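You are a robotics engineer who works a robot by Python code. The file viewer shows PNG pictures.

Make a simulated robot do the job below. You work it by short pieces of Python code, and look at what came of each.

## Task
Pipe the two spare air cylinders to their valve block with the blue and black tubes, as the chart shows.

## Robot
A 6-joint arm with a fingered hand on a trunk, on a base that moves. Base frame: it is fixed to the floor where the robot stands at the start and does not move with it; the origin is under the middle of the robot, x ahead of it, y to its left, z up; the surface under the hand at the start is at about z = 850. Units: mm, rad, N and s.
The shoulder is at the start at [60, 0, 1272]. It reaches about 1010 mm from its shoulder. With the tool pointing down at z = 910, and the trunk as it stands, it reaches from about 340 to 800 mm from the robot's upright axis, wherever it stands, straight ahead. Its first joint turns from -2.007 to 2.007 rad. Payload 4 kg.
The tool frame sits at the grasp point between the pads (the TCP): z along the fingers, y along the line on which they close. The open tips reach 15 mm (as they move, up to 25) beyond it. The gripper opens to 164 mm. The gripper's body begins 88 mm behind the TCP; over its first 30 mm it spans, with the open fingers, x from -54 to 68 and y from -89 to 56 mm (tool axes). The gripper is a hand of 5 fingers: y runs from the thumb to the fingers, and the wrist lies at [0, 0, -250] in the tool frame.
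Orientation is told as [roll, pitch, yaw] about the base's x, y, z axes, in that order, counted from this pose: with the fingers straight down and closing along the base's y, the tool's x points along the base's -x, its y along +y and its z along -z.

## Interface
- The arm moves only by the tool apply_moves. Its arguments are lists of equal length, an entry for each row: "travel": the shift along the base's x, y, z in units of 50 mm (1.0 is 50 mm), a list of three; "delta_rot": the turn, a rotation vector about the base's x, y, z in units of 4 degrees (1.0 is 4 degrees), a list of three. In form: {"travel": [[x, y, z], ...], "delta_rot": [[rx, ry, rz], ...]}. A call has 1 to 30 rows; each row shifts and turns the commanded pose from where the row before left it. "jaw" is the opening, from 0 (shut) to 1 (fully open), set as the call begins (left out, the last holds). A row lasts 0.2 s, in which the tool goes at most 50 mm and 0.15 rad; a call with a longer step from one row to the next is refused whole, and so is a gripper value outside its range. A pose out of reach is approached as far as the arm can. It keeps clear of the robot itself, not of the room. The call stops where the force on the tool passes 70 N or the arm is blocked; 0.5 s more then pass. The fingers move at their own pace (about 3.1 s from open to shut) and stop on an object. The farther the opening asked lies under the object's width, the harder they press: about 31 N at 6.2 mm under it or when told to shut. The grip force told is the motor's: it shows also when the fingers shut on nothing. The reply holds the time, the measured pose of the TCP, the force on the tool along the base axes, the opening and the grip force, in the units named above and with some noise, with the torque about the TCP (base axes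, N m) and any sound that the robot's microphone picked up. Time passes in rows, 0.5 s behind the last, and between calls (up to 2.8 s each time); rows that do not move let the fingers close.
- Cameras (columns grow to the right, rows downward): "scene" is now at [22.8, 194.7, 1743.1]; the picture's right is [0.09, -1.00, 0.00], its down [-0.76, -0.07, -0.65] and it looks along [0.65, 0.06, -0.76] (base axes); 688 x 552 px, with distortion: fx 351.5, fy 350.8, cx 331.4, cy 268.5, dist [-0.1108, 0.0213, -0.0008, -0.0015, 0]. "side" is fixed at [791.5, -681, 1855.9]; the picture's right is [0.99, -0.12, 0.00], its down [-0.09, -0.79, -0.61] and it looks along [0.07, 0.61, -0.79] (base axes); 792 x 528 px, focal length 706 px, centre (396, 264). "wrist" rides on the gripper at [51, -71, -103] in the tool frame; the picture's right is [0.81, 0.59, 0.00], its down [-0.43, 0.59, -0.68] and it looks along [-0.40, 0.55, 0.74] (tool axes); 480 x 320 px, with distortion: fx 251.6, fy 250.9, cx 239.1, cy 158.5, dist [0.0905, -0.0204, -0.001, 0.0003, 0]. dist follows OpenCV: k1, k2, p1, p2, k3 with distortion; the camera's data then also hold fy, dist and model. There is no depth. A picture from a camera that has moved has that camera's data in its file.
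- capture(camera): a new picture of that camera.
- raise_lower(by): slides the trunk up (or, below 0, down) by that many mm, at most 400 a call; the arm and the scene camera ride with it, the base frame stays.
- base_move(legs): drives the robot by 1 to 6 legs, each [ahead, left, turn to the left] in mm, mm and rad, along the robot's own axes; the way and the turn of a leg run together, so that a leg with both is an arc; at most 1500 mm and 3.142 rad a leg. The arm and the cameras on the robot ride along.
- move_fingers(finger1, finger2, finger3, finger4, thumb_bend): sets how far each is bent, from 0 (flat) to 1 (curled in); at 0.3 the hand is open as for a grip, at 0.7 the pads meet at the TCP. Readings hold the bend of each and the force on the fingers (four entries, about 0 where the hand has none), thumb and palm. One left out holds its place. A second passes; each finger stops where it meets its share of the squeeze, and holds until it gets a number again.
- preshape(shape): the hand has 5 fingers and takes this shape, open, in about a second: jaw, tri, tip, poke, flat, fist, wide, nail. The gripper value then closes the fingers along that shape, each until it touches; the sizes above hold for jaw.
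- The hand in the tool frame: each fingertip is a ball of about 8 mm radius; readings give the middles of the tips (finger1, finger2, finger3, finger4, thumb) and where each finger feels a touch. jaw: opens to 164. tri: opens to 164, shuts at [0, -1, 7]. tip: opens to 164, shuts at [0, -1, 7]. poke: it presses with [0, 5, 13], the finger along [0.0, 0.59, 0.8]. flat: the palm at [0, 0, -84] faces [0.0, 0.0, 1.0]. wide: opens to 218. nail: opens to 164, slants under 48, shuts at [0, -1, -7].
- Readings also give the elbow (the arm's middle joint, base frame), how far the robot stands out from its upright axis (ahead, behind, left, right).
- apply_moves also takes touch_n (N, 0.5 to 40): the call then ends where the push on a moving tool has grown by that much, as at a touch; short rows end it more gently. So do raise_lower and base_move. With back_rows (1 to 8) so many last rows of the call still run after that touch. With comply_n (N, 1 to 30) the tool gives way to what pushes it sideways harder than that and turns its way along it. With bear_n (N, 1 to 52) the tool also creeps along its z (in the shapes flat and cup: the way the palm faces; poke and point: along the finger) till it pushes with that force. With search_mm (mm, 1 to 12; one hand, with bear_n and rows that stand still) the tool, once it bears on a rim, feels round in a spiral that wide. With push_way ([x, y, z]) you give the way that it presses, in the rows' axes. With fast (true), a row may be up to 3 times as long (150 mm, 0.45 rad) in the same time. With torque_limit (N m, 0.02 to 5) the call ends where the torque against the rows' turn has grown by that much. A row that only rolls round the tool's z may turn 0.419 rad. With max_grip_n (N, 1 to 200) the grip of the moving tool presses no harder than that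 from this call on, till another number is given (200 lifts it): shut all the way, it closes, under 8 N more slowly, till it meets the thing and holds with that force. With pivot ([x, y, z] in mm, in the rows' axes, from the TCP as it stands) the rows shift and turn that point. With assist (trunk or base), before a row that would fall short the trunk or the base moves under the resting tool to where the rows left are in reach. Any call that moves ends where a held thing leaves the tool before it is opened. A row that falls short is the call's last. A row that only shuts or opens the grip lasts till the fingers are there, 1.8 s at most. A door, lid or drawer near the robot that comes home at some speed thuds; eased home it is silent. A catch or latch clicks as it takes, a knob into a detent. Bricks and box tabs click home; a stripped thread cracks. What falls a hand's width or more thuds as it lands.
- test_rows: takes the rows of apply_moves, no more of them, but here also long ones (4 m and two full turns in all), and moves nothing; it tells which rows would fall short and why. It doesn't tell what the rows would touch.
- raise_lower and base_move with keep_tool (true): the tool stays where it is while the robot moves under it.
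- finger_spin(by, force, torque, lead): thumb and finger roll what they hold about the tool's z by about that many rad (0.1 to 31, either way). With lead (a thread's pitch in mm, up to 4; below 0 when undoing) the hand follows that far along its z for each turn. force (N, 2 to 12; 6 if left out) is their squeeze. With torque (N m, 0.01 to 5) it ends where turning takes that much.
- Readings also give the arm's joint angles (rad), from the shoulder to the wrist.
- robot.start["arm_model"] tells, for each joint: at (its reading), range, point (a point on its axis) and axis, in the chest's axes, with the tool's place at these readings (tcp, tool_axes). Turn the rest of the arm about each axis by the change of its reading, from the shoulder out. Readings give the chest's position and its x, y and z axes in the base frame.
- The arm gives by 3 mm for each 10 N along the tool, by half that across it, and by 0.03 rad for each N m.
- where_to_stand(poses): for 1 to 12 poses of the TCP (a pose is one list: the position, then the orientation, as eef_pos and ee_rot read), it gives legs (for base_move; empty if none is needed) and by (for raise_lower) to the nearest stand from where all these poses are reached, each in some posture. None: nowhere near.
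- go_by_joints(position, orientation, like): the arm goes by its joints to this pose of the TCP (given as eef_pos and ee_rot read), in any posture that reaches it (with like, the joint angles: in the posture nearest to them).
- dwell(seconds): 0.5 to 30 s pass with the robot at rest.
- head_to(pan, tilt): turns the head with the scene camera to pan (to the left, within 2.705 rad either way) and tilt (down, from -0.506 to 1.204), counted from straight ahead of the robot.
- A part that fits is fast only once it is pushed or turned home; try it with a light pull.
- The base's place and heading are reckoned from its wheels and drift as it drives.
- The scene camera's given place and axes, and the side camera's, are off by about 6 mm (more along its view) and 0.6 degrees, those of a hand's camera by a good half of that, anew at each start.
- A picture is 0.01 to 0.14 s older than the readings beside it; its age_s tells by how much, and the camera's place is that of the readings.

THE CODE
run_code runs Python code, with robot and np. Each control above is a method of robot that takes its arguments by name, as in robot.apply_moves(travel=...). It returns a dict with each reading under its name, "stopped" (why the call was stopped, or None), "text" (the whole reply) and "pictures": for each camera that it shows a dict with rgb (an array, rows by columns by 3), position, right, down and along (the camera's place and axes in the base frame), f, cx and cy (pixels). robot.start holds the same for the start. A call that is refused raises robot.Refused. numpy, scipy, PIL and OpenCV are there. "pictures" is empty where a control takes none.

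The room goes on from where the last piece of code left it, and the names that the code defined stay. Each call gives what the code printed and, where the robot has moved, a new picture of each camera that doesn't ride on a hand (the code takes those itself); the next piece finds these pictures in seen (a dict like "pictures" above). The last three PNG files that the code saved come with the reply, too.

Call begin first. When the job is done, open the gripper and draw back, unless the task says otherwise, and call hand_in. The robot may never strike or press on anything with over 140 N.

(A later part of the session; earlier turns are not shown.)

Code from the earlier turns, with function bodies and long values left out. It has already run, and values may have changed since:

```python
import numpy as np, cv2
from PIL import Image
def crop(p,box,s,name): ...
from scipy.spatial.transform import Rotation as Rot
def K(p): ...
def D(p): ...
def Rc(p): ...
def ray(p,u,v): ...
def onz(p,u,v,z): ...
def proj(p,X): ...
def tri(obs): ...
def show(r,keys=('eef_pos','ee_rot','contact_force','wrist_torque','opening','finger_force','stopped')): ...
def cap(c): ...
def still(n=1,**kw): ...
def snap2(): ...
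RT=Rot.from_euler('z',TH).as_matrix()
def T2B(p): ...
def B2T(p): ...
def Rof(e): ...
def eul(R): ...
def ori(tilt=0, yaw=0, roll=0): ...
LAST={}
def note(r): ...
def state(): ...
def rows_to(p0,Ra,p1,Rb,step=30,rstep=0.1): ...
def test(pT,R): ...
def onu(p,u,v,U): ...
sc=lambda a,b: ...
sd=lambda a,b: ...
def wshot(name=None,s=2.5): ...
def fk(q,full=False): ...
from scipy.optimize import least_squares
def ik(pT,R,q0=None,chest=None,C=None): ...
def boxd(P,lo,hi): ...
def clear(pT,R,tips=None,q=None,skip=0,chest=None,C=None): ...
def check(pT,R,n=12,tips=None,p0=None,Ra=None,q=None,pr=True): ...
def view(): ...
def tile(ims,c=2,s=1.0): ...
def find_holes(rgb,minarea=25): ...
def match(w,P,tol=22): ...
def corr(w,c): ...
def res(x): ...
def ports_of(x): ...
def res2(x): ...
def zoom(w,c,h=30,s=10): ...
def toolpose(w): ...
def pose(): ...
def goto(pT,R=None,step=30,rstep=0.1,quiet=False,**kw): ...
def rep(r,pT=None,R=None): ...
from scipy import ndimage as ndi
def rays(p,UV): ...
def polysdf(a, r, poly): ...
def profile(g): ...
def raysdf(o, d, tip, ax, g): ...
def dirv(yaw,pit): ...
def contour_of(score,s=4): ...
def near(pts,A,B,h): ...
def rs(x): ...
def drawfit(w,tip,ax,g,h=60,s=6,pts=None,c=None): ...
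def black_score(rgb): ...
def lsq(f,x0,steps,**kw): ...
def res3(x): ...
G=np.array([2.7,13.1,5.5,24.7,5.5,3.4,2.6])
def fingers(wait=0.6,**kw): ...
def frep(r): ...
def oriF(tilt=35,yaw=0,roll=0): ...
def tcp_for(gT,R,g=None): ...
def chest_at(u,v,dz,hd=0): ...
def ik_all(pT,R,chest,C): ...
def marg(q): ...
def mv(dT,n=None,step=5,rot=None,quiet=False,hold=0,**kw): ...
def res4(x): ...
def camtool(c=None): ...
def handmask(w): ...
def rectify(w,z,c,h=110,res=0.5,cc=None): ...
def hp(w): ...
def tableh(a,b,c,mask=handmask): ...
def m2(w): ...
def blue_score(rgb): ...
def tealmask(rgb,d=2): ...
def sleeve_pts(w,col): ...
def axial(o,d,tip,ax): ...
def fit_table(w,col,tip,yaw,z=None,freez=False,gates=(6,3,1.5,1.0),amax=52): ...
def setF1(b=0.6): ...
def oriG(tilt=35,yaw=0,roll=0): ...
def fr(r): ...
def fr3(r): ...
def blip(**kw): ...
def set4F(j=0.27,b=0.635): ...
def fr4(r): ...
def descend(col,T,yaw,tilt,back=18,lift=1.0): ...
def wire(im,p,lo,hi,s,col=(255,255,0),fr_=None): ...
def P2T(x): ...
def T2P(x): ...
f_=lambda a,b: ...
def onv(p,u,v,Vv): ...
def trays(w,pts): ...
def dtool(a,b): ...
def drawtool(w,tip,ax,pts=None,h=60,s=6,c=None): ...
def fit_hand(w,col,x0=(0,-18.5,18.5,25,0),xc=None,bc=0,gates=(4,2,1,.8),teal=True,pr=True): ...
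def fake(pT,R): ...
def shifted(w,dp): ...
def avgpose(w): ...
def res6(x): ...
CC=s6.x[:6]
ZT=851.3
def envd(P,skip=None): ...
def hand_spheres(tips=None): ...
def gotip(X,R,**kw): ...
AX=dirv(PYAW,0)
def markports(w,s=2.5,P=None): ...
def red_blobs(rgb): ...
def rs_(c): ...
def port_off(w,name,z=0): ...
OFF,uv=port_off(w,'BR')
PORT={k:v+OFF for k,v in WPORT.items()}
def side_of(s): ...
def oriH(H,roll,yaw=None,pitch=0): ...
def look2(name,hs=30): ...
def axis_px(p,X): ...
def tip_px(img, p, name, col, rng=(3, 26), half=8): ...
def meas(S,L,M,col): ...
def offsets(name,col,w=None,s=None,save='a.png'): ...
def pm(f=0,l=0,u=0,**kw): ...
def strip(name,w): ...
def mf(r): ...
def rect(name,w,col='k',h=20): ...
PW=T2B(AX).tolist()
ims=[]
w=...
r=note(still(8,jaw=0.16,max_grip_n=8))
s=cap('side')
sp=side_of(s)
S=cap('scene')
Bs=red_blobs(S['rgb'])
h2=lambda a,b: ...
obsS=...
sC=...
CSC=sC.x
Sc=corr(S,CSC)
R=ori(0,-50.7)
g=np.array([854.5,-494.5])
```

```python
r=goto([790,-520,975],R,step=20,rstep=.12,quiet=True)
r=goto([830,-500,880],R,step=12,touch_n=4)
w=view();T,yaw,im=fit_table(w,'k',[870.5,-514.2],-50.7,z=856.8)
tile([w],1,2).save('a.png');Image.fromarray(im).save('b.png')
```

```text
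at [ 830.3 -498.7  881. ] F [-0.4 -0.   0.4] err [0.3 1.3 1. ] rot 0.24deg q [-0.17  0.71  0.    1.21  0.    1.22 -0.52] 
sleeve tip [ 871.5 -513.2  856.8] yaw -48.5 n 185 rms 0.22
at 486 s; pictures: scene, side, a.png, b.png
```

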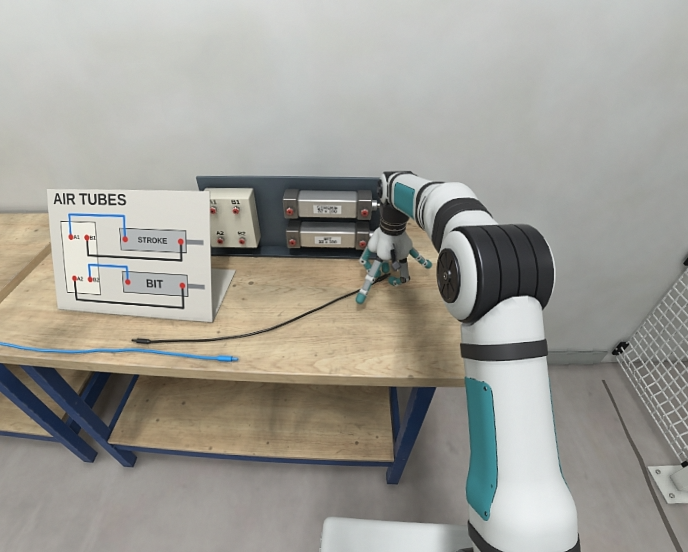

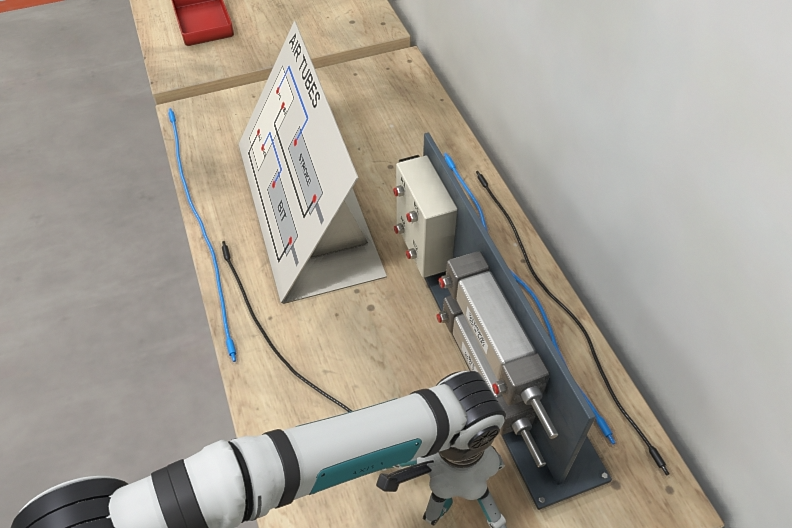

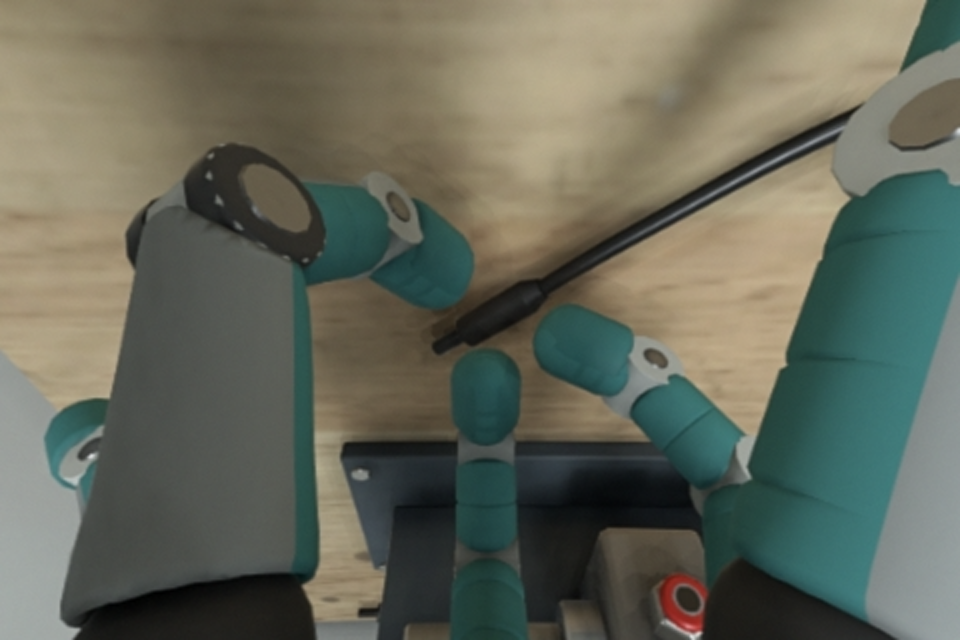

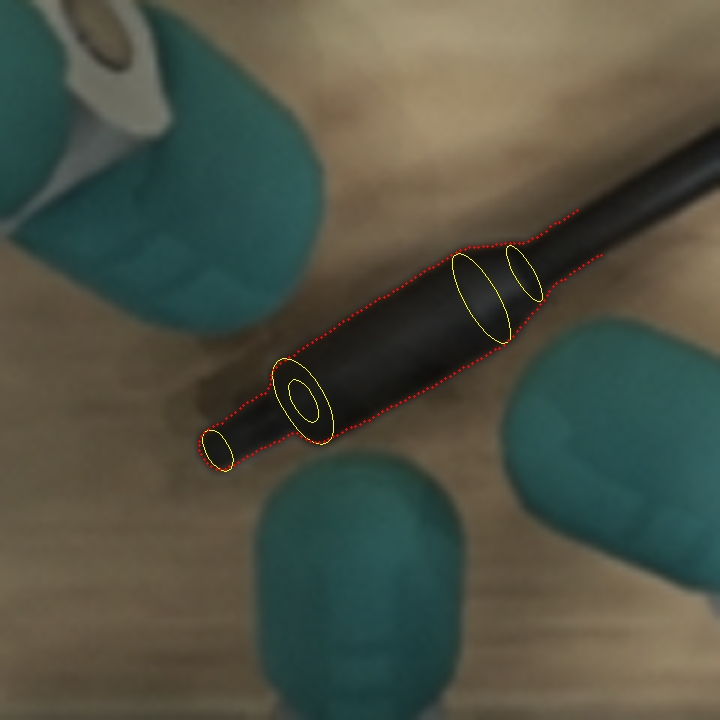

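```python
def nailpick(T,yaw,flip,back=25,grip=8,guard=True):
    R=ori(0,yaw+(180 if flip else 0));g=T-dirv(yaw,0)*back;c=tcp_for([g[0],g[1],0],R,np.array([0,-1.5,0]))
    r=goto([c[0],c[1],872],R,step=6,quiet=True,**({'touch_n':4} if guard else {}))
    if r['stopped']: rep(r);return r
    r=mv([0,0,-10],step=4,quiet=True,touch_n=3)
    r=mv([0,0,-18],step=1,touch_n=2);
    r=note(still(4,bear_n=3))
    r=note(still(8,jaw=0,max_grip_n=5,bear_n=3));fr3(r)
    r=mv([0,0,16],step=8,max_grip_n=grip);fr3(r);return r
r=nailpick(T,yaw,False)
if 8<r['opening']<14:
    R=ori(0,-62);r=goto([810,-590,872],R,step=10,rstep=.05)
    R=ori(0,-72);r=goto([775,-722,868],R,step=10,rstep=.05);fr3(r)
    r=mv([0,0,-18],step=1.5,touch_n=2.5);fr3(r)
    tile([cap('wrist')],1,2).save('a.png')
```

```text
at [ 854.9 -495.2  851.4] F [0.7 0.1 0.9] q [-0.17  0.82  0.    1.1  -0.    1.22 -0.55] STOP stopped in row 14: the force on the tool changed by as much as was asked; the commanded pose now lies on the row's line, as far along as the tool got
open 13.0 grip 4.8 tips [[7.2, 11.0, -7.9], [-7.4, 10.9, -7.6], [0.0, -14.3, -7.9]] ff [2.6, 1.7, 2.0, 4.1, 3.2, 0.1] F [-0.2 -1.   7.2] ['touch: [[107.6, -35.2, 1.9], [6.5, 4.9, -6.9], [-7.0, 5.4, -6.4], [-104.1, -33.3, 3.8], [0.5, -7.6, -6.5]]']
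at [ 855.3 -494.7  865.3] F [ 0.7  0.6 -0.3] q [-0.17  0.81  0.    1.08 -0.    1.25 -0.55] 
open 11.7 grip 7.6 tips [[8.1, 9.8, -8.0], [-6.4, 10.1, -7.9], [-0.3, -12.9, -7.6]] ff [0.1, 3.2, 3.4, 0.0, 5.5, 0.0] F [ 0.7  0.6 -0.3] ['touch: [-, [7.4, 5.3, -7.1], [-5.8, 4.8, -7.9], -, [0.3, -7.9, -7.7]]']
at [ 812.  -589.9  873.6] F [ 0.3 -0.6 -0.2] err [2.  0.1 1.6] rot 0.38deg q [-0.03  0.64  0.    1.35  0.    1.15 -0.46] 
at [ 774.6 -723.8  867.3] F [ 0.   0.1 -0.1] err [-0.4 -1.8 -0.7] rot 0.49deg q [ 0.19  0.57  0.    1.48  0.01  1.09 -0.5 ] 
open 11.7 grip 7.9 tips [[8.1, 9.8, -8.0], [-6.4, 10.1, -7.9], [-0.3, -12.9, -7.6]] ff [0.0, 3.5, 3.6, 0.0, 6.3, 0.0] F [ 0.   0.1 -0.1] ['touch: [-, [6.4, 4.2, -7.3], [-6.9, 3.8, -7.8], -, [0.6, -8.1, -7.3]]']
at [ 774.9 -722.4  855.4] F [-0.6  0.5  1. ] q [ 0.19  0.58  0.    1.49  0.01  1.07 -0.5 ] STOP stopped in row 10: the force on the tool changed by as much as was asked; the commanded pose now lies on the row's line, as far along as the tool got
open 11.7 grip 8.2 tips [[8.1, 9.8, -8.0], [-6.4, 10.1, -7.9], [-0.3, -12.9, -7.6]] ff [1.2, 3.5, 3.6, 0.1, 6.3, 0.1] F [-0.6  0.5  1. ] ['touch: [[100.3, -32.6, 7.4], [6.6, 5.6, -7.0], [-7.0, 5.7, -7.6], -, [0.1, -7.8, -7.2]]']
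at 505 s; pictures: scene, side, a.png
```

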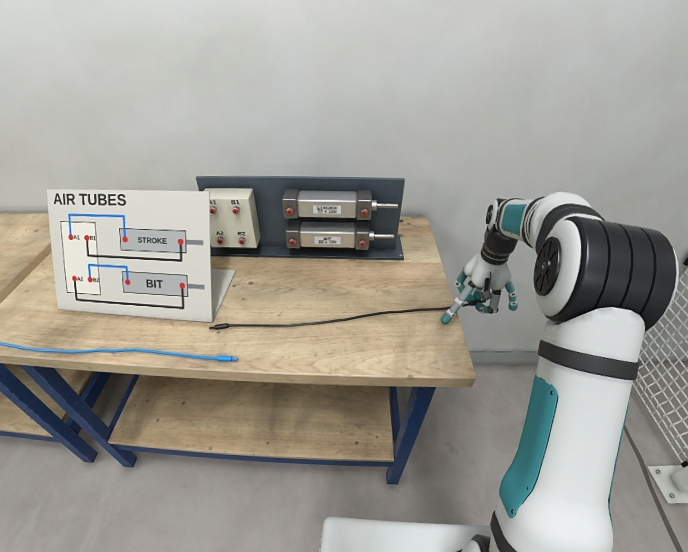

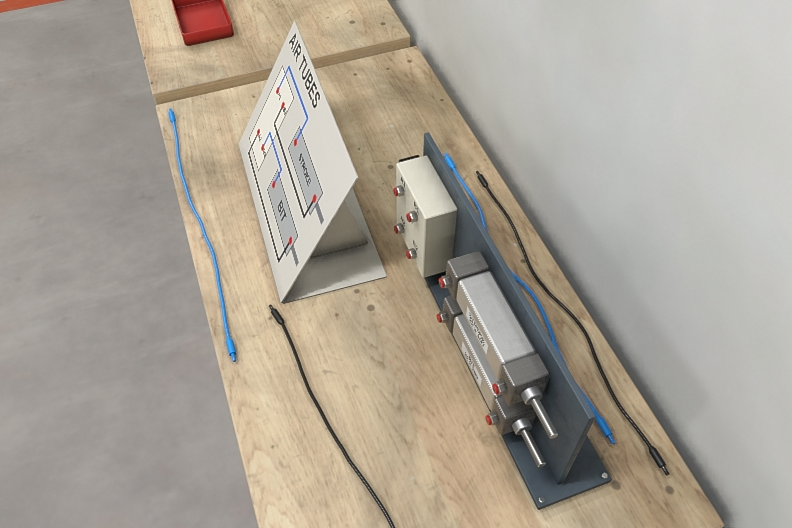

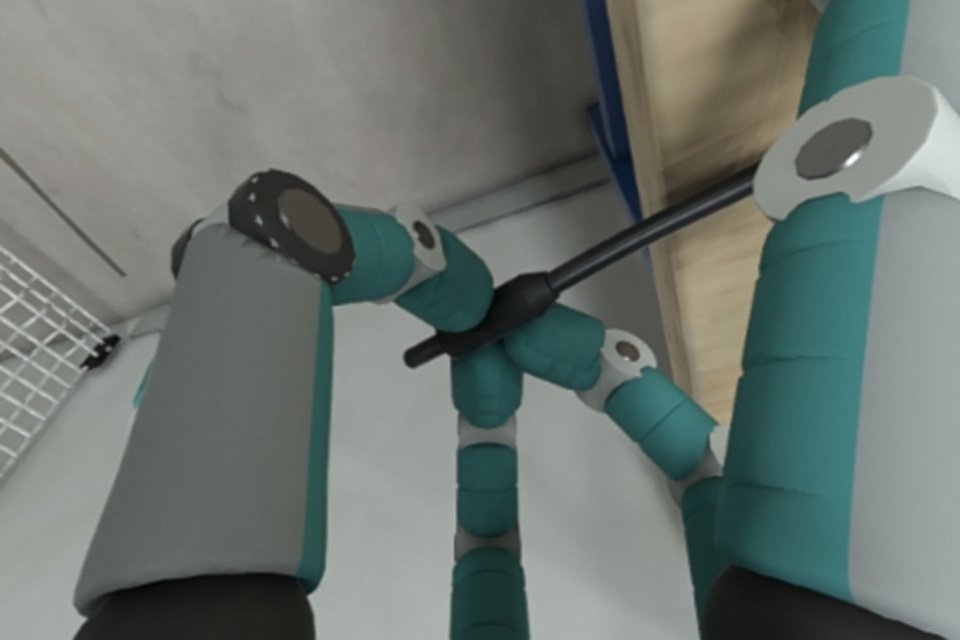

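```python
r=note(still(5,jaw=0.2));w0=view()
r=mv([0,0,60],step=10);w1=view()
robot.head_to(pan=-0.2,tilt=0.7)
tile([w0,w1],1,2).save('a.png')
S=cap('scene');Image.fromarray(zoom(S,proj(S,T2B([775,-700,860])),60,7)).save('b.png')
```

```text
at [ 773.6 -721.   916.2] F [-0.2 -0.4  0.5] q [ 0.19  0.52  0.    1.44  0.01  1.19 -0.5 ]
at 511 s; pictures: scene, side, a.png, b.png
```

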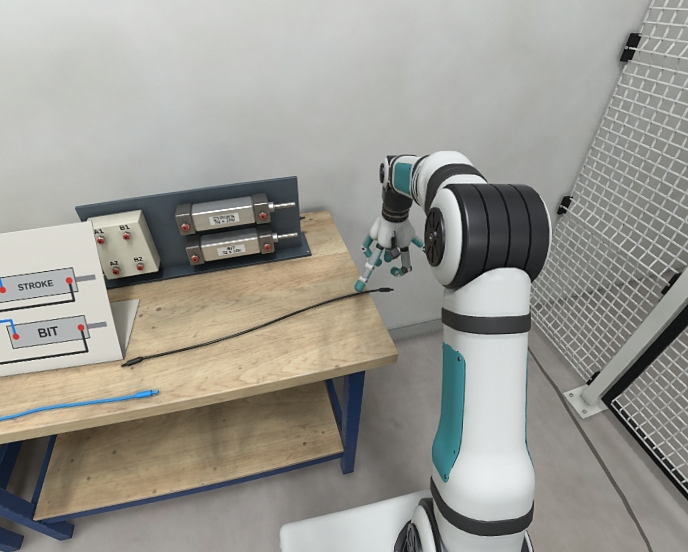

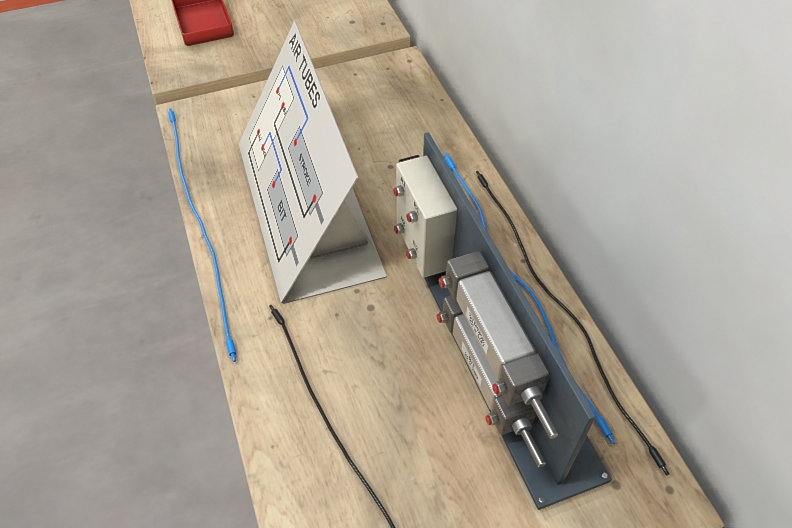

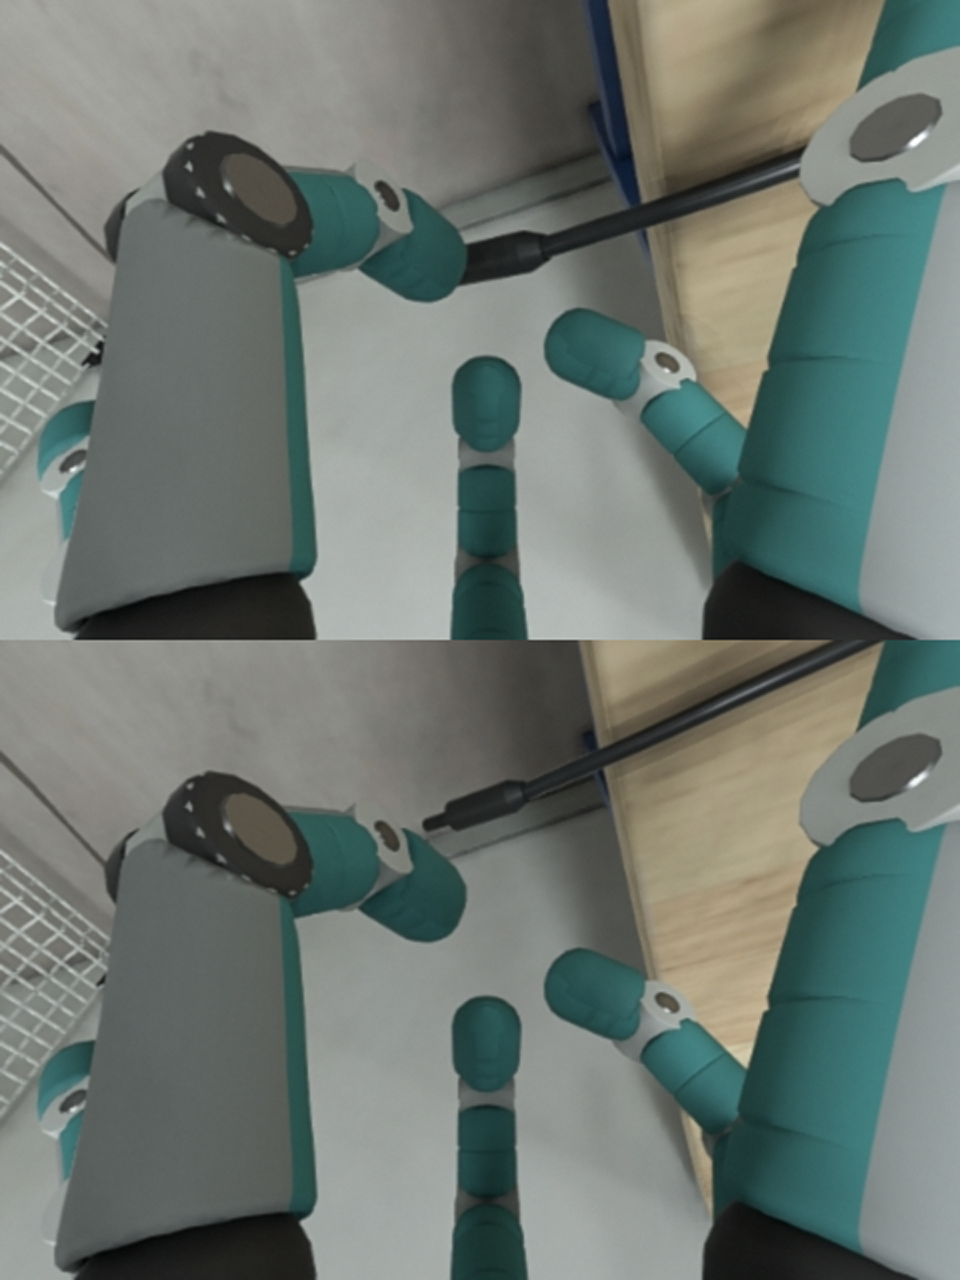

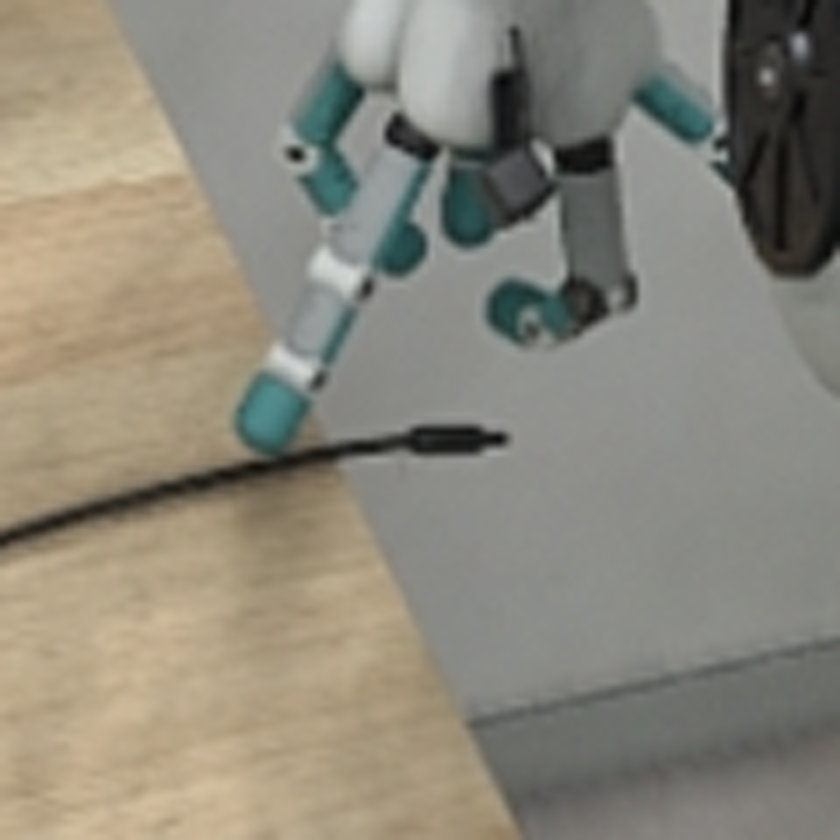

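```python
def joint(uv,az,off):
    o,d=trays(None,[np.array(uv)/2-.25]);d=d[0];a=np.radians(az);e=np.array([np.cos(a),np.sin(a),0]);n=np.array([-np.sin(a),np.cos(a),0])
    t=(off-o@n)/(d@n);X=o+t*d;return round(X@e,1),round(X[2],1)
print('f1 .60 PIP',joint((691,217),-18,-9),'DIP',joint((589,181),-18,-8.5))
print('f1 .68 PIP',joint((620,270),-18,-9),'DIP',joint((537,238),-18,-8.5))
print('f1 1.0 PIP',joint((557,337),-18,-9),'DIP',joint((452,408),-18,-8.5))
print('f1 0 PIP',joint((921,117),-18,-9))
print('f4 .60 PIP',joint((224,462),198,9),'DIP',joint((315,347),198,8.5))
print('f2 nail10 PIP',joint((738,452),54,-9),'DIP',joint((622,349),54,-8.5))
print('th nail10 PIP',joint((314,222),270,10),'DIP',joint((427,236),270,9))
def grey_score(rgb):
    a=rgb.astype(float).mean(2);loc=ndi.maximum_filter(ndi.gaussian_filter(a,.6),5)
    return 0.5*(np.maximum(loc,65)+30)-a
def sleeve_pts(w,col):
    sc_={'k':black_score,'g':grey_score,'b':blue_score}[col](w['rgb'])
    up=cv2.resize(sc_.astype(np.float32),None,fx=4,fy=4,interpolation=cv2.INTER_CUBIC)
    cs,_=cv2.findContours((up>0).astype(np.uint8),cv2.RETR_LIST,cv2.CHAIN_APPROX_NONE)
    cs=[c[:,0] for c in cs if len(c)>100];pts=(np.vstack(cs)[::3]+.5)/4-.5
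    t=tealmask(w['rgb']) if col!='b' else tealmask2(w['rgb']);ij=np.clip(pts.round().astype(int),0,[w['rgb'].shape[1]-1,w['rgb'].shape[0]-1])
    return pts[~t[ij[:,1],ij[:,0]]]
def tealmask2(rgb,d=2):
    a=rgb.astype(float);m=(a[...,1]>a[...,0]+14)&(a[...,1]>a[...,2]-8)
    m=ndi.binary_opening(m,iterations=2);return ndi.binary_dilation(m,iterations=d)
def drawp(w,p,tip,ax,pts=None,h=40,s=6):
    c=proj(p,T2B(tip-ax*22));im=zoom(w,c,h,s).copy();x0,y0=int(round(c[0]))-h,int(round(c[1]))-h
    f=lambda uv:((np.array(uv)-[x0,y0]+.5)*s-.5)
    e1=np.cross(ax,[0,0,1.]);e1/=np.linalg.norm(e1);e2=np.cross(ax,e1);an=np.linspace(0,2*np.pi,24)
    for a,r in profile(G)[1:6]:
        X=tip-ax*a+r*(np.cos(an)[:,None]*e1+np.sin(an)[:,None]*e2)
        cv2.polylines(im,[f(proj(p,X@RT.T)).round().astype(np.int32)],True,(255,255,0),1)
    if pts is not None:
        for q in f(pts): cv2.circle(im,(int(q[0]),int(q[1])),1,(255,0,0),-1)
    return im
def fit_air(ws,col,x0,gates=(8,4,2,1.2),prior=(8,8,8,10,10),save='a.png'):
    ps=[corr(w,CC) for w in ws];P=[sleeve_pts(w,col) for w in ws];OD=[rays(p,q) for p,q in zip(ps,P)];n=len(ws)
    x=np.r_[x0,np.zeros(3*n)];x0=np.array(x0,float)
    for g in gates:
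        ks=[]
        for i,(o,d) in enumerate(OD):
            o=o+x[5+3*i:8+3*i];ax=dirv(*x[3:5]);a,rr=axial(o,d,x[:3],ax);k=np.where((a>-g-4)&(a<52)&(rr<7+g))[0][::2];ks.append(k[abs(raysdf(o,d[k],x[:3],ax,G))<g] if len(k) else k)
        f=lambda y:np.concatenate([raysdf(o+y[5+3*i:8+3*i],d[k],y[:3],dirv(*y[3:5]),G)/.4 for i,((o,d),k) in enumerate(zip(OD,ks)) if len(k)]+[y[5:]/.45,(y[:5]-x0)/prior])
        s=lsq(f,x,[.1,.1,.1,.3,.3]+[.1]*3*n,loss='soft_l1',f_scale=2);x=s.x
    print('air: tip',x[:3].round(1),'yaw %.1f pitch %.1f'%tuple(x[3:5]),'n',[len(k) for k in ks],'shift',x[5:].round(1))
    if save: tile([drawp(w,shifted(p,T2B(x[5+3*i:8+3*i])),x[:3],dirv(*x[3:5]),q[k]) for i,(w,p,q,k) in enumerate(zip(ws,ps,P,ks))],min(n,3)).save(save)
    return x[:5],x[5:].reshape(-1,3)
c=proj(S,T2B([775,-700,860])).round();zz=lambda a,b:c-60+np.array([a,b])/7-.43
Sc=corr(S,CSC)
Xt,e=tri([(Sc,*zz(508,438)),(corr(w1,CC),*h2(424,825-640))]);Xc,e2=tri([(Sc,*zz(404,440)),(corr(w1,CC),*h2(527,791-640))]);print(B2T(Xt),e,B2T(Xc),e2)
dd=B2T(Xt-Xc);x0=np.r_[B2T(Xt),np.degrees(np.arctan2(dd[1],dd[0])),np.degrees(np.arcsin(dd[2]/np.linalg.norm(dd)))];print(x0)
XA,_=fit_air([w0,w1],'g',x0)
```

```text
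f1 .60 PIP (np.float64(56.6), np.float64(-38.5)) DIP (np.float64(43.7), np.float64(-7.5))
f1 .68 PIP (np.float64(44.2), np.float64(-37.1)) DIP (np.float64(28.0), np.float64(-8.2))
f1 1.0 PIP (np.float64(29.4), np.float64(-39.7)) DIP (np.float64(-3.1), np.float64(-34.3))
f1 0 PIP (np.float64(77.9), np.float64(-49.7))
f4 .60 PIP (np.float64(57.7), np.float64(-38.9)) DIP (np.float64(44.6), np.float64(-8.3))
f2 nail10 PIP (np.float64(52.1), np.float64(-38.1)) DIP (np.float64(31.1), np.float64(-13.4))
th nail10 PIP (np.float64(56.6), np.float64(-40.3)) DIP (np.float64(34.6), np.float64(-15.8))
[ 777.88 -747.59  825.94] [0.4, 0.4] [ 771.73 -703.13  839.37] [0.98, 0.98]
[ 777.88 -747.59  825.94  -82.12  -16.66]
air: tip [ 773.6 -744.7  834. ] yaw -80.6 pitch -16.9 n [64, 96] shift [ 0.6 -0.2  0.2 -0.5  0.2 -0.2]
at 511 s; pictures: a.png
```

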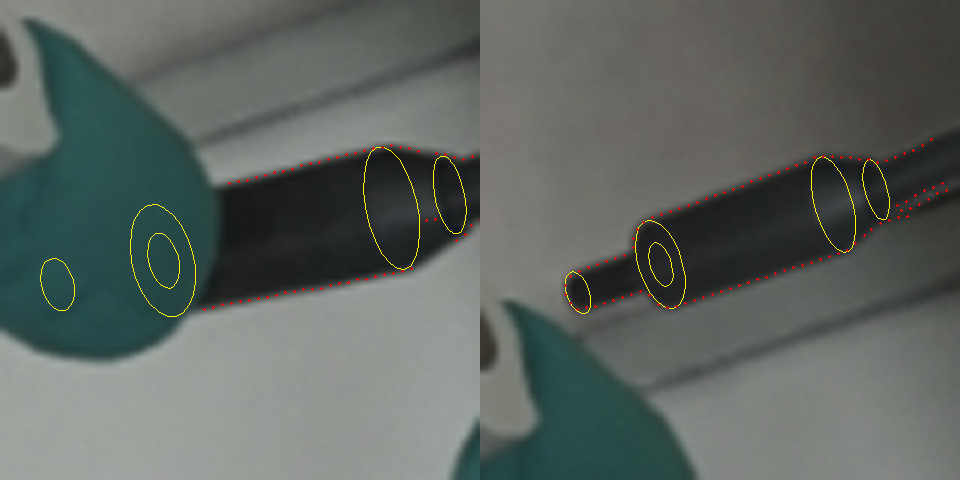

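```python
NG=np.array([0,-1.5,-7.])
ax=dirv(*XA[3:5]);g=XA[:3]-ax*25;R=ori(XA[4],XA[3]);print(g)
r=goto(tcp_for(g+[0,0,25],R,NG),R,step=10,rstep=.06)
r=goto(tcp_for(g,R,NG),R,step=4,touch_n=3)
w=view()
r=note(still(8,jaw=0,max_grip_n=6));fr3(r)
w2=view()
if 8<r['opening']<14:
    r=mv(dirv(XA[3],0)*18+[0,0,-2],step=3);fr3(r)
    r=note(still(5,jaw=0.2));w0=view()
    r=mv([0,0,70],step=10);w1=view()
    tile([w,w2,w0,w1],2,1.3).save('b.png')
    XA,_=fit_air([w0,w1],'g',np.r_[XA[:3]+dirv(XA[3],0)*13+[0,0,-14],XA[3],-27],gates=(12,8,4,2,1.2))
```

```text
[ 769.68 -721.06  841.23]
at [ 771.1 -720.5  859.9] F [-1.3 -0.2  0. ] err [ 0.3 -1.7  0.4] rot 0.34deg q [ 0.29  0.65  0.    1.39  0.28  1.24 -0.57] 
at [ 771.1 -718.6  835.4] F [ 0.9 -0.2  0.7] err [0.3 0.2 0.8] rot 0.46deg q [ 0.29  0.68  0.    1.4   0.29  1.2  -0.59] 
open 10.2 grip 5.9 tips [[6.7, 11.2, -8.3], [-7.3, 11.2, -8.2], [0.2, -12.8, -8.0]] ff [0.0, 3.0, 3.4, 0.0, 5.1, 0.1] F [-0.5 -0.2 -1.4] ['touch: [-, [5.8, 6.4, -7.6], [-6.0, 5.3, -6.0], -, [0.1, -6.9, -5.4]]']
at [ 774.8 -734.8  834.4] F [-0.5  0.2  0.3] q [ 0.32  0.71  0.    1.37  0.28  1.22 -0.61] 
open 9.9 grip 6.3 tips [[7.1, 9.5, -8.3], [-6.8, 9.8, -7.5], [0.0, -12.4, -7.0]] ff [0.0, 3.2, 3.7, 0.1, 5.8, 0.0] F [-0.5  0.2  0.3] ['touch: [-, [6.3, 4.7, -7.4], [-7.0, 4.7, -5.7], -, [0.6, -7.2, -6.4]]']
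at [ 774.  -736.4  903.1] F [-0.2  0.  -0.1] q [ 0.32  0.63  0.    1.31  0.27  1.34 -0.57] 
air: tip [ 741.8 -741.3  893.5] yaw -24.2 pitch -62.4 n [26, 25] shift [ 0.5 -0.2  0.2 -0.4  0.2 -0.2]
at 526 s; pictures: scene, side, b.png, a.png
```

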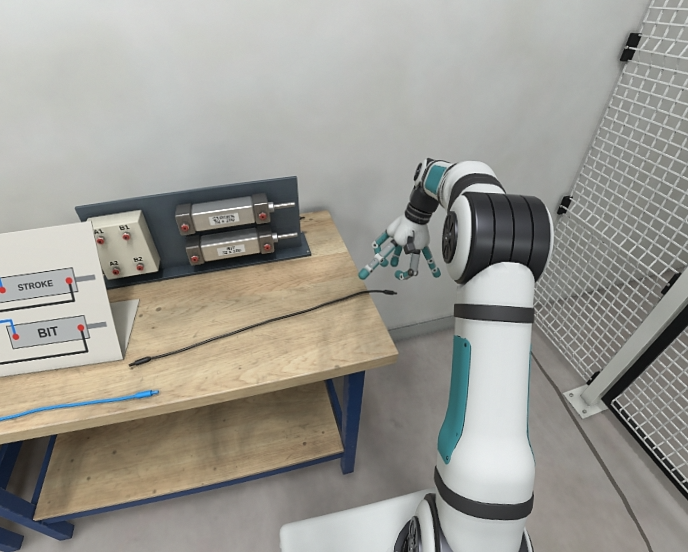

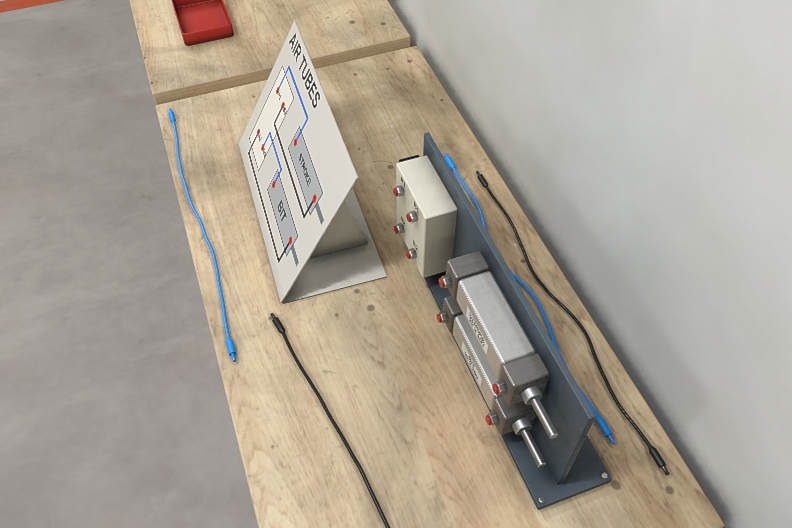

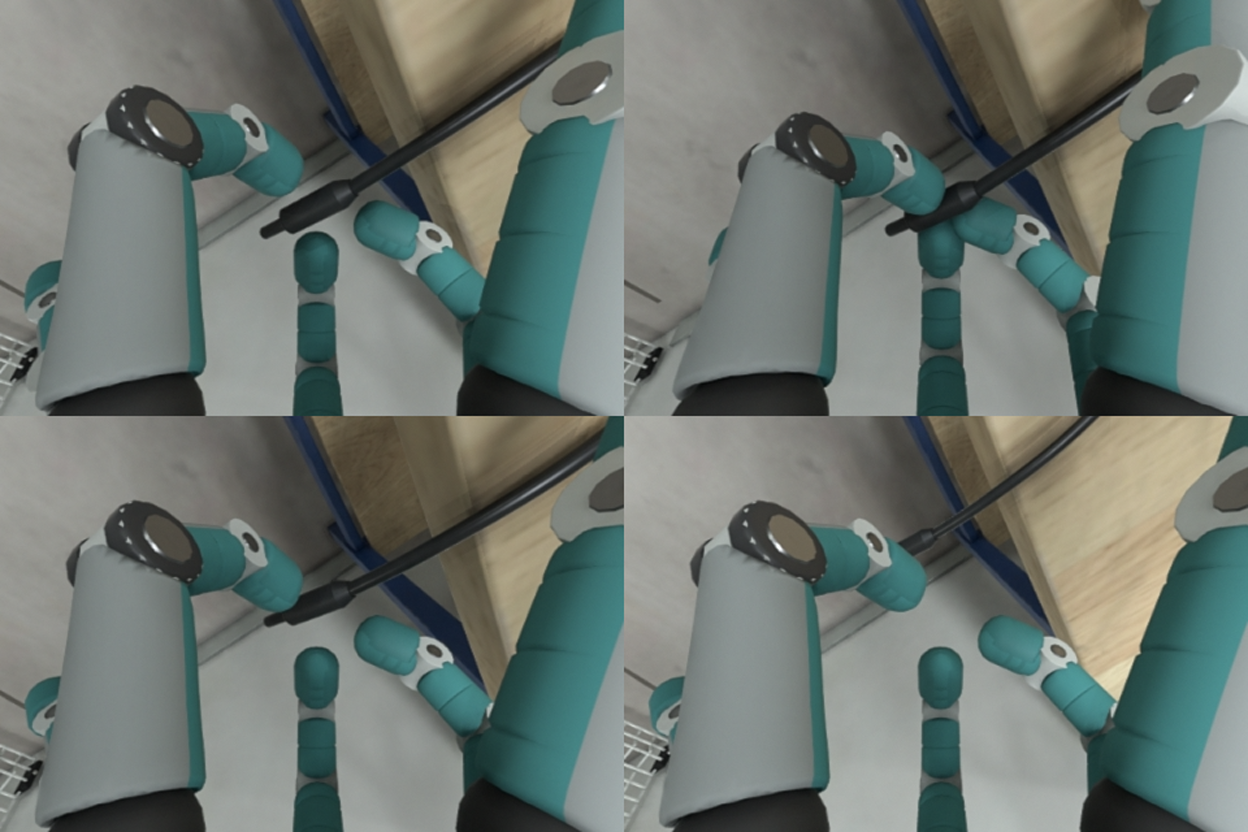

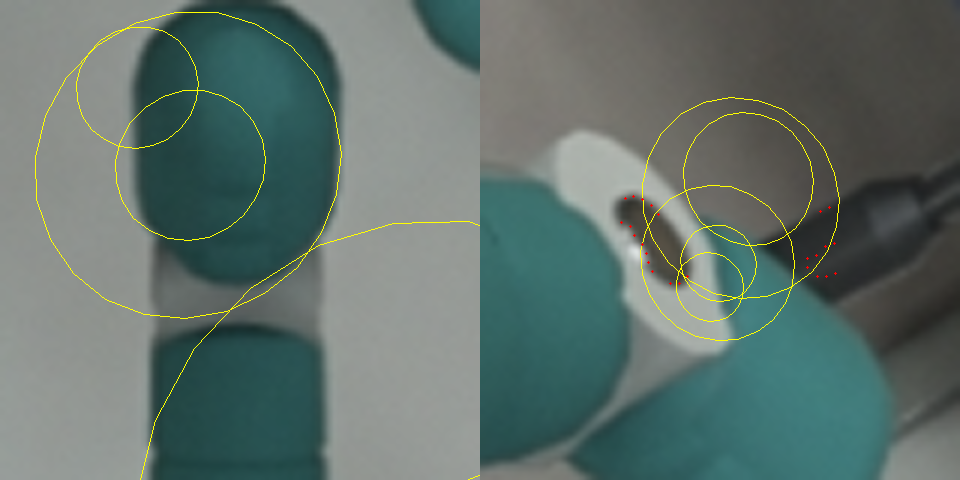

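```python
def oriN(tilt=0,yaw=0,roll=0): return ori(tilt,yaw,roll)@Rot.from_euler('z',180,degrees=True).as_matrix()
def hand_spheres(tips=None):
    if tips is None: tips=LAST['fingertips']
    S=[];az=np.radians([-18,54,126,198,270])
    for i,(t,a) in enumerate(zip(tips,az)):
        e=np.array([np.cos(a),np.sin(a),0]);t=np.array(t,float);tr=np.array([t@e,t[2]]);b=np.array([39.,-91])
        L=np.array([54,33.5,21.])*(1.03 if i==4 else 1)
        def ch(y): an=np.cumsum([y[0],-y[1],-.72*y[1]]);return b+np.cumsum(np.c_[np.sin(an),np.cos(an)]*L[:,None],0)
        y=least_squares(lambda y:ch(y)[2]-tr,[.3,.8],bounds=([-1,0],[1.2,2])).x;J=np.vstack([b,ch(y)]);J[3]=tr
        for k,(r0,r1) in enumerate(((10.5,10.5),(10.5,9.5),(9.5,8.5))):
            for s in np.linspace(0,1,5):
                q=J[k]+(J[k+1]-J[k])*s;S.append([*(e*q[0]+[0,0,q[1]]),r0+(r1-r0)*s])
    for a in np.radians(np.arange(0,360,20)): S+=[[44*np.cos(a),44*np.sin(a),z,12] for z in(-96,-110,-123)]
    S+= [[0,0,-140,42],[0,0,-175,45],[0,0,-210,55],[0,0,-250,66],[53,-74,-106,15],[55,-76,-120,17],[40,-55,-118,10]]
    return np.array(S)
_hs=hand_spheres;_cache={}
def hand_spheres(tips=None):
    k=str(np.round(LAST['fingertips'] if tips is None else tips).tolist())
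    if k not in _cache:_cache[k]=_hs(tips)
    return _cache[k]
_env=envd
RTAB=Rot.from_euler('z',2.5,degrees=True).as_matrix()
def envd(P):
    o=_env(P);Q=(np.atleast_2d(P)-[562,-677,0])@RTAB;o['table']=boxd(Q,[0,0,815],[600,1190,ZT]);return o
def setN(j=0.15):
    note(still(6,jaw=j));note(robot.move_fingers(finger1=1.0));note(robot.dwell(seconds=5.5))
    r=fingers(finger4=.62,wait=3);frep(r);return r
r=goto([760,-740,925],ori(0,-100),step=15,rstep=.1,quiet=True)
wa=view()
r=setN()
for y in(-170,-230): r=goto([770,-735,915],ori(0,y),step=15,rstep=.14,quiet=True)
R=oriN(0,-80);r=goto([790,-725,890],R,step=15,rstep=.14)
wb=view();tile([wa,wb],1,2).save('a.png')
```

```text
bend [0.87, 0.7, 0.7, 0.41, 0.56] tips [[-17.4, 6.5, -19.4], [12.4, 16.2, -7.8], [-12.1, 15.9, -7.0], [-62.4, -20.6, 13.2], [0.4, -20.1, -6.7]] ff [0.1, 0.0, 0.0, 0.1, 0.0, 0.0] grip 0.0 open 19.2
at [ 790.3 -725.9  891.2] F [-0.4 -0.   0.2] err [ 0.3 -0.9  1.2] rot 0.40deg q [ 0.19  0.58  0.    1.39 -0.    1.16  2.78]
at 547 s; pictures: scene, side, a.png
```

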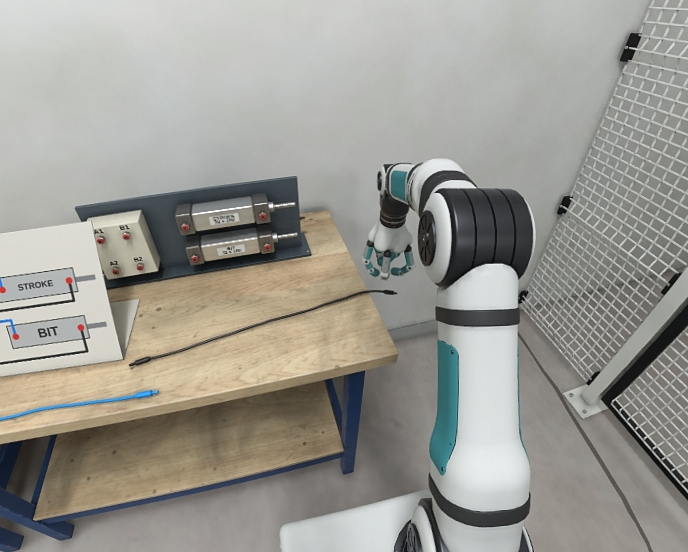

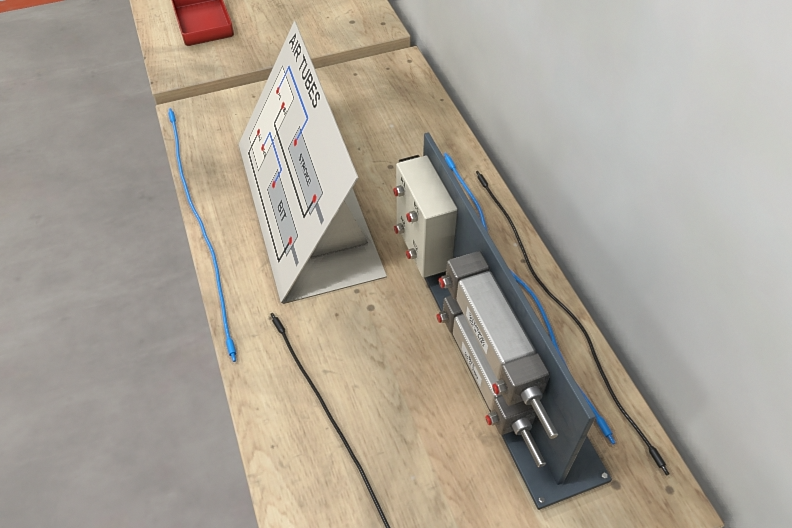

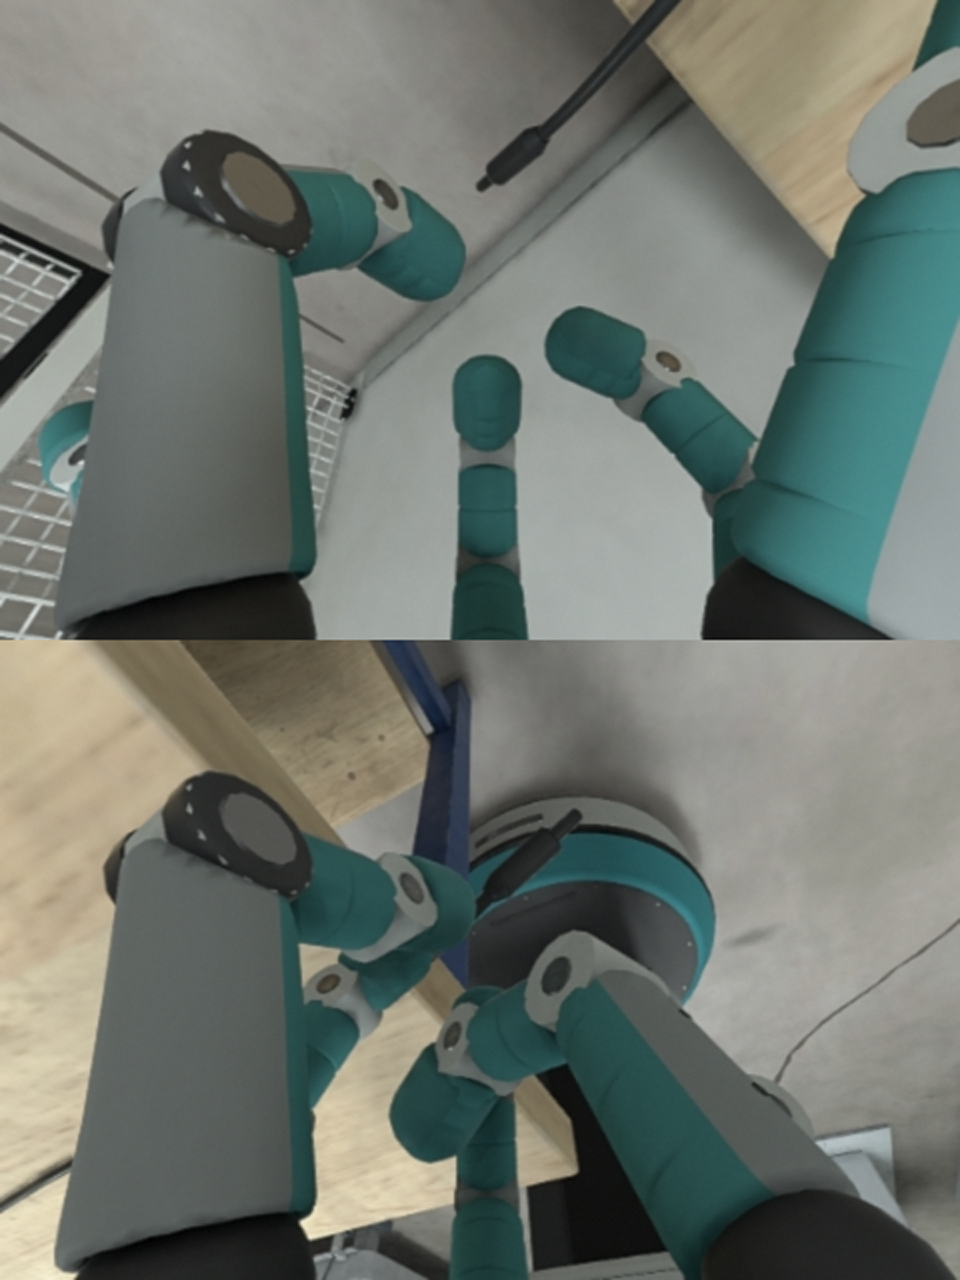

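```python
r=state();frep(r)
def tri2(ws,tips,cones):
    Xt,e=tri([(corr(w,CC),*h2(*t)) for w,t in zip(ws,tips)]);Xc,e2=tri([(corr(w,CC),*h2(*t)) for w,t in zip(ws,cones)])
    dd=B2T(Xt-Xc);L=np.linalg.norm(dd);x0=np.r_[B2T(Xt),np.degrees(np.arctan2(dd[1],dd[0])),np.degrees(np.arcsin(dd[2]/L))];print(x0,'len %.1f'%L,e,e2);return x0
x0=tri2([wa,wb],[(482,186),(577,174)],[(541,135),(487,257)])
XA,_=fit_air([wa,wb],'g',x0,gates=(2,1.2,1),prior=(1.5,1.5,1.5,3,3))
ax=dirv(*XA[3:5]);g=XA[:3]-ax*26
for a_ in(25,28,31):
    R=oriN(a_+XA[4],XA[3]);print(a_,g,clear(tcp_for(g,R,NG),R))
```

```text
bend [0.98, 0.7, 0.7, 0.62, 0.56] tips [[-20.8, 6.7, -41.9], [12.4, 16.2, -7.8], [-12.1, 15.9, -7.0], [-23.7, -8.4, 7.0], [0.4, -20.1, -6.7]] ff [0.0, 0.1, 0.0, 0.0, 0.1, 0.1] grip 0.0 open 33.9
[ 775.16 -757.34  816.58  -81.49  -27.91] len 44.5 [0.72, 0.72] [1.74, 1.74]
air: tip [ 775.1 -757.8  816. ] yaw -82.1 pitch -25.5 n [63, 26] shift [ 0.2  0.9 -0.  -0.2 -0.8  0.1]
25 [ 771.82 -734.53  827.16] {'table': 7, 'panel': 184, 'fit': 258, 'chart': 574, 'wall': 320}
28 [ 771.82 -734.53  827.16] {'table': 5, 'panel': 183, 'fit': 247, 'chart': 561, 'wall': 321}
31 [ 771.82 -734.53  827.16] {'table': 3, 'panel': 181, 'fit': 237, 'chart': 549, 'wall': 321}
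at 548 s; pictures: scene, side, a.png
```

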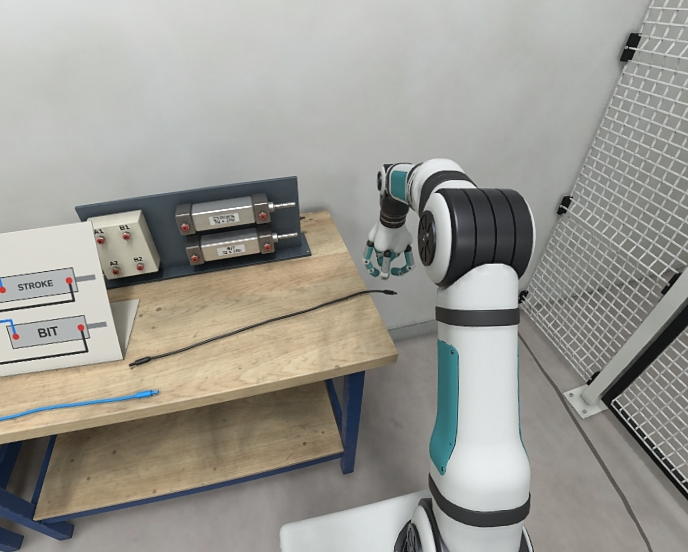

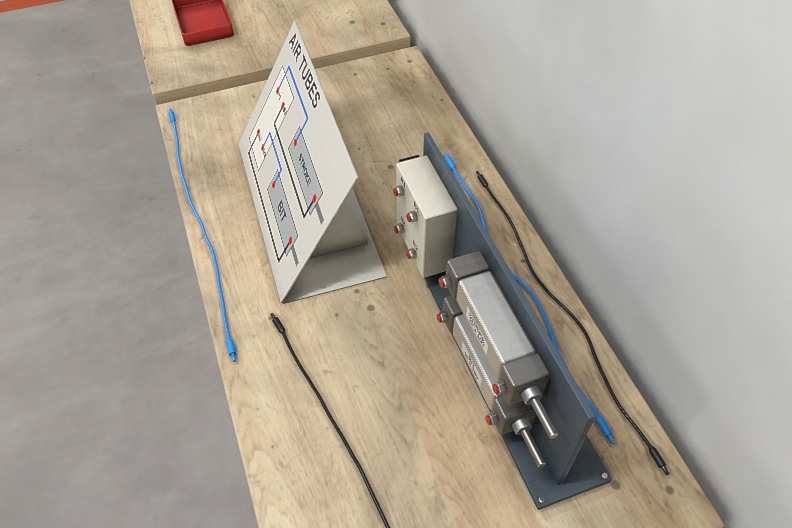

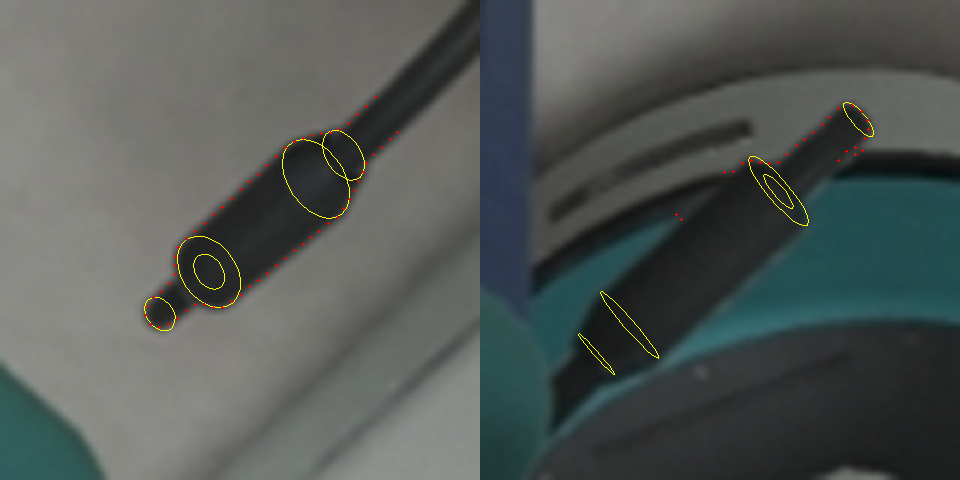

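```python
R=oriN(27+XA[4],XA[3])@Rot.from_euler('z',5,degrees=True).as_matrix();print('axis in tool',R.T@T2B(ax))
NG2=np.array([0,0.5,-7.5])
r=goto(tcp_for(g+[0,0,32],R,NG2),R,step=10,rstep=.06,max_grip_n=24)
r=goto(tcp_for(g+[0,0,12],R,NG2),R,step=4,touch_n=3);wc=view()
r=mv([0,0,-12],step=3,touch_n=3);wd=view()
p,Ra=toolpose(wd);print('expected tip in tool',Ra.T@(T2B(XA[:3])-p))
tile([drawp(w_,corr(w_,CC),XA[:3],ax,None,60,5) for w_ in(wc,wd)],2).save('a.png')
```

```text
axis in tool [ 0.89 -0.08  0.45]
at [ 772.1 -733.3  849.9] F [ 0.6 -0.  -0.1] err [-0.2  1.4 -1.8] rot 0.40deg q [ 0.2   0.58  0.    1.5  -0.02  1.05  2.9 ] 
at [ 773.1 -735.4  832.1] F [ 0.6 -0.2  0.4] err [ 0.7 -0.7  0.5] rot 0.27deg q [ 0.2   0.61  0.    1.52 -0.02  1.01  2.9 ] 
at [ 775.  -736.8  821.4] F [ 0.2  0.2 -0.1] q [ 0.2   0.62  0.    1.52 -0.02  0.99  2.9 ] 
expected tip in tool [20.82  1.02  6.17]
at 553 s; pictures: scene, side, a.png
```

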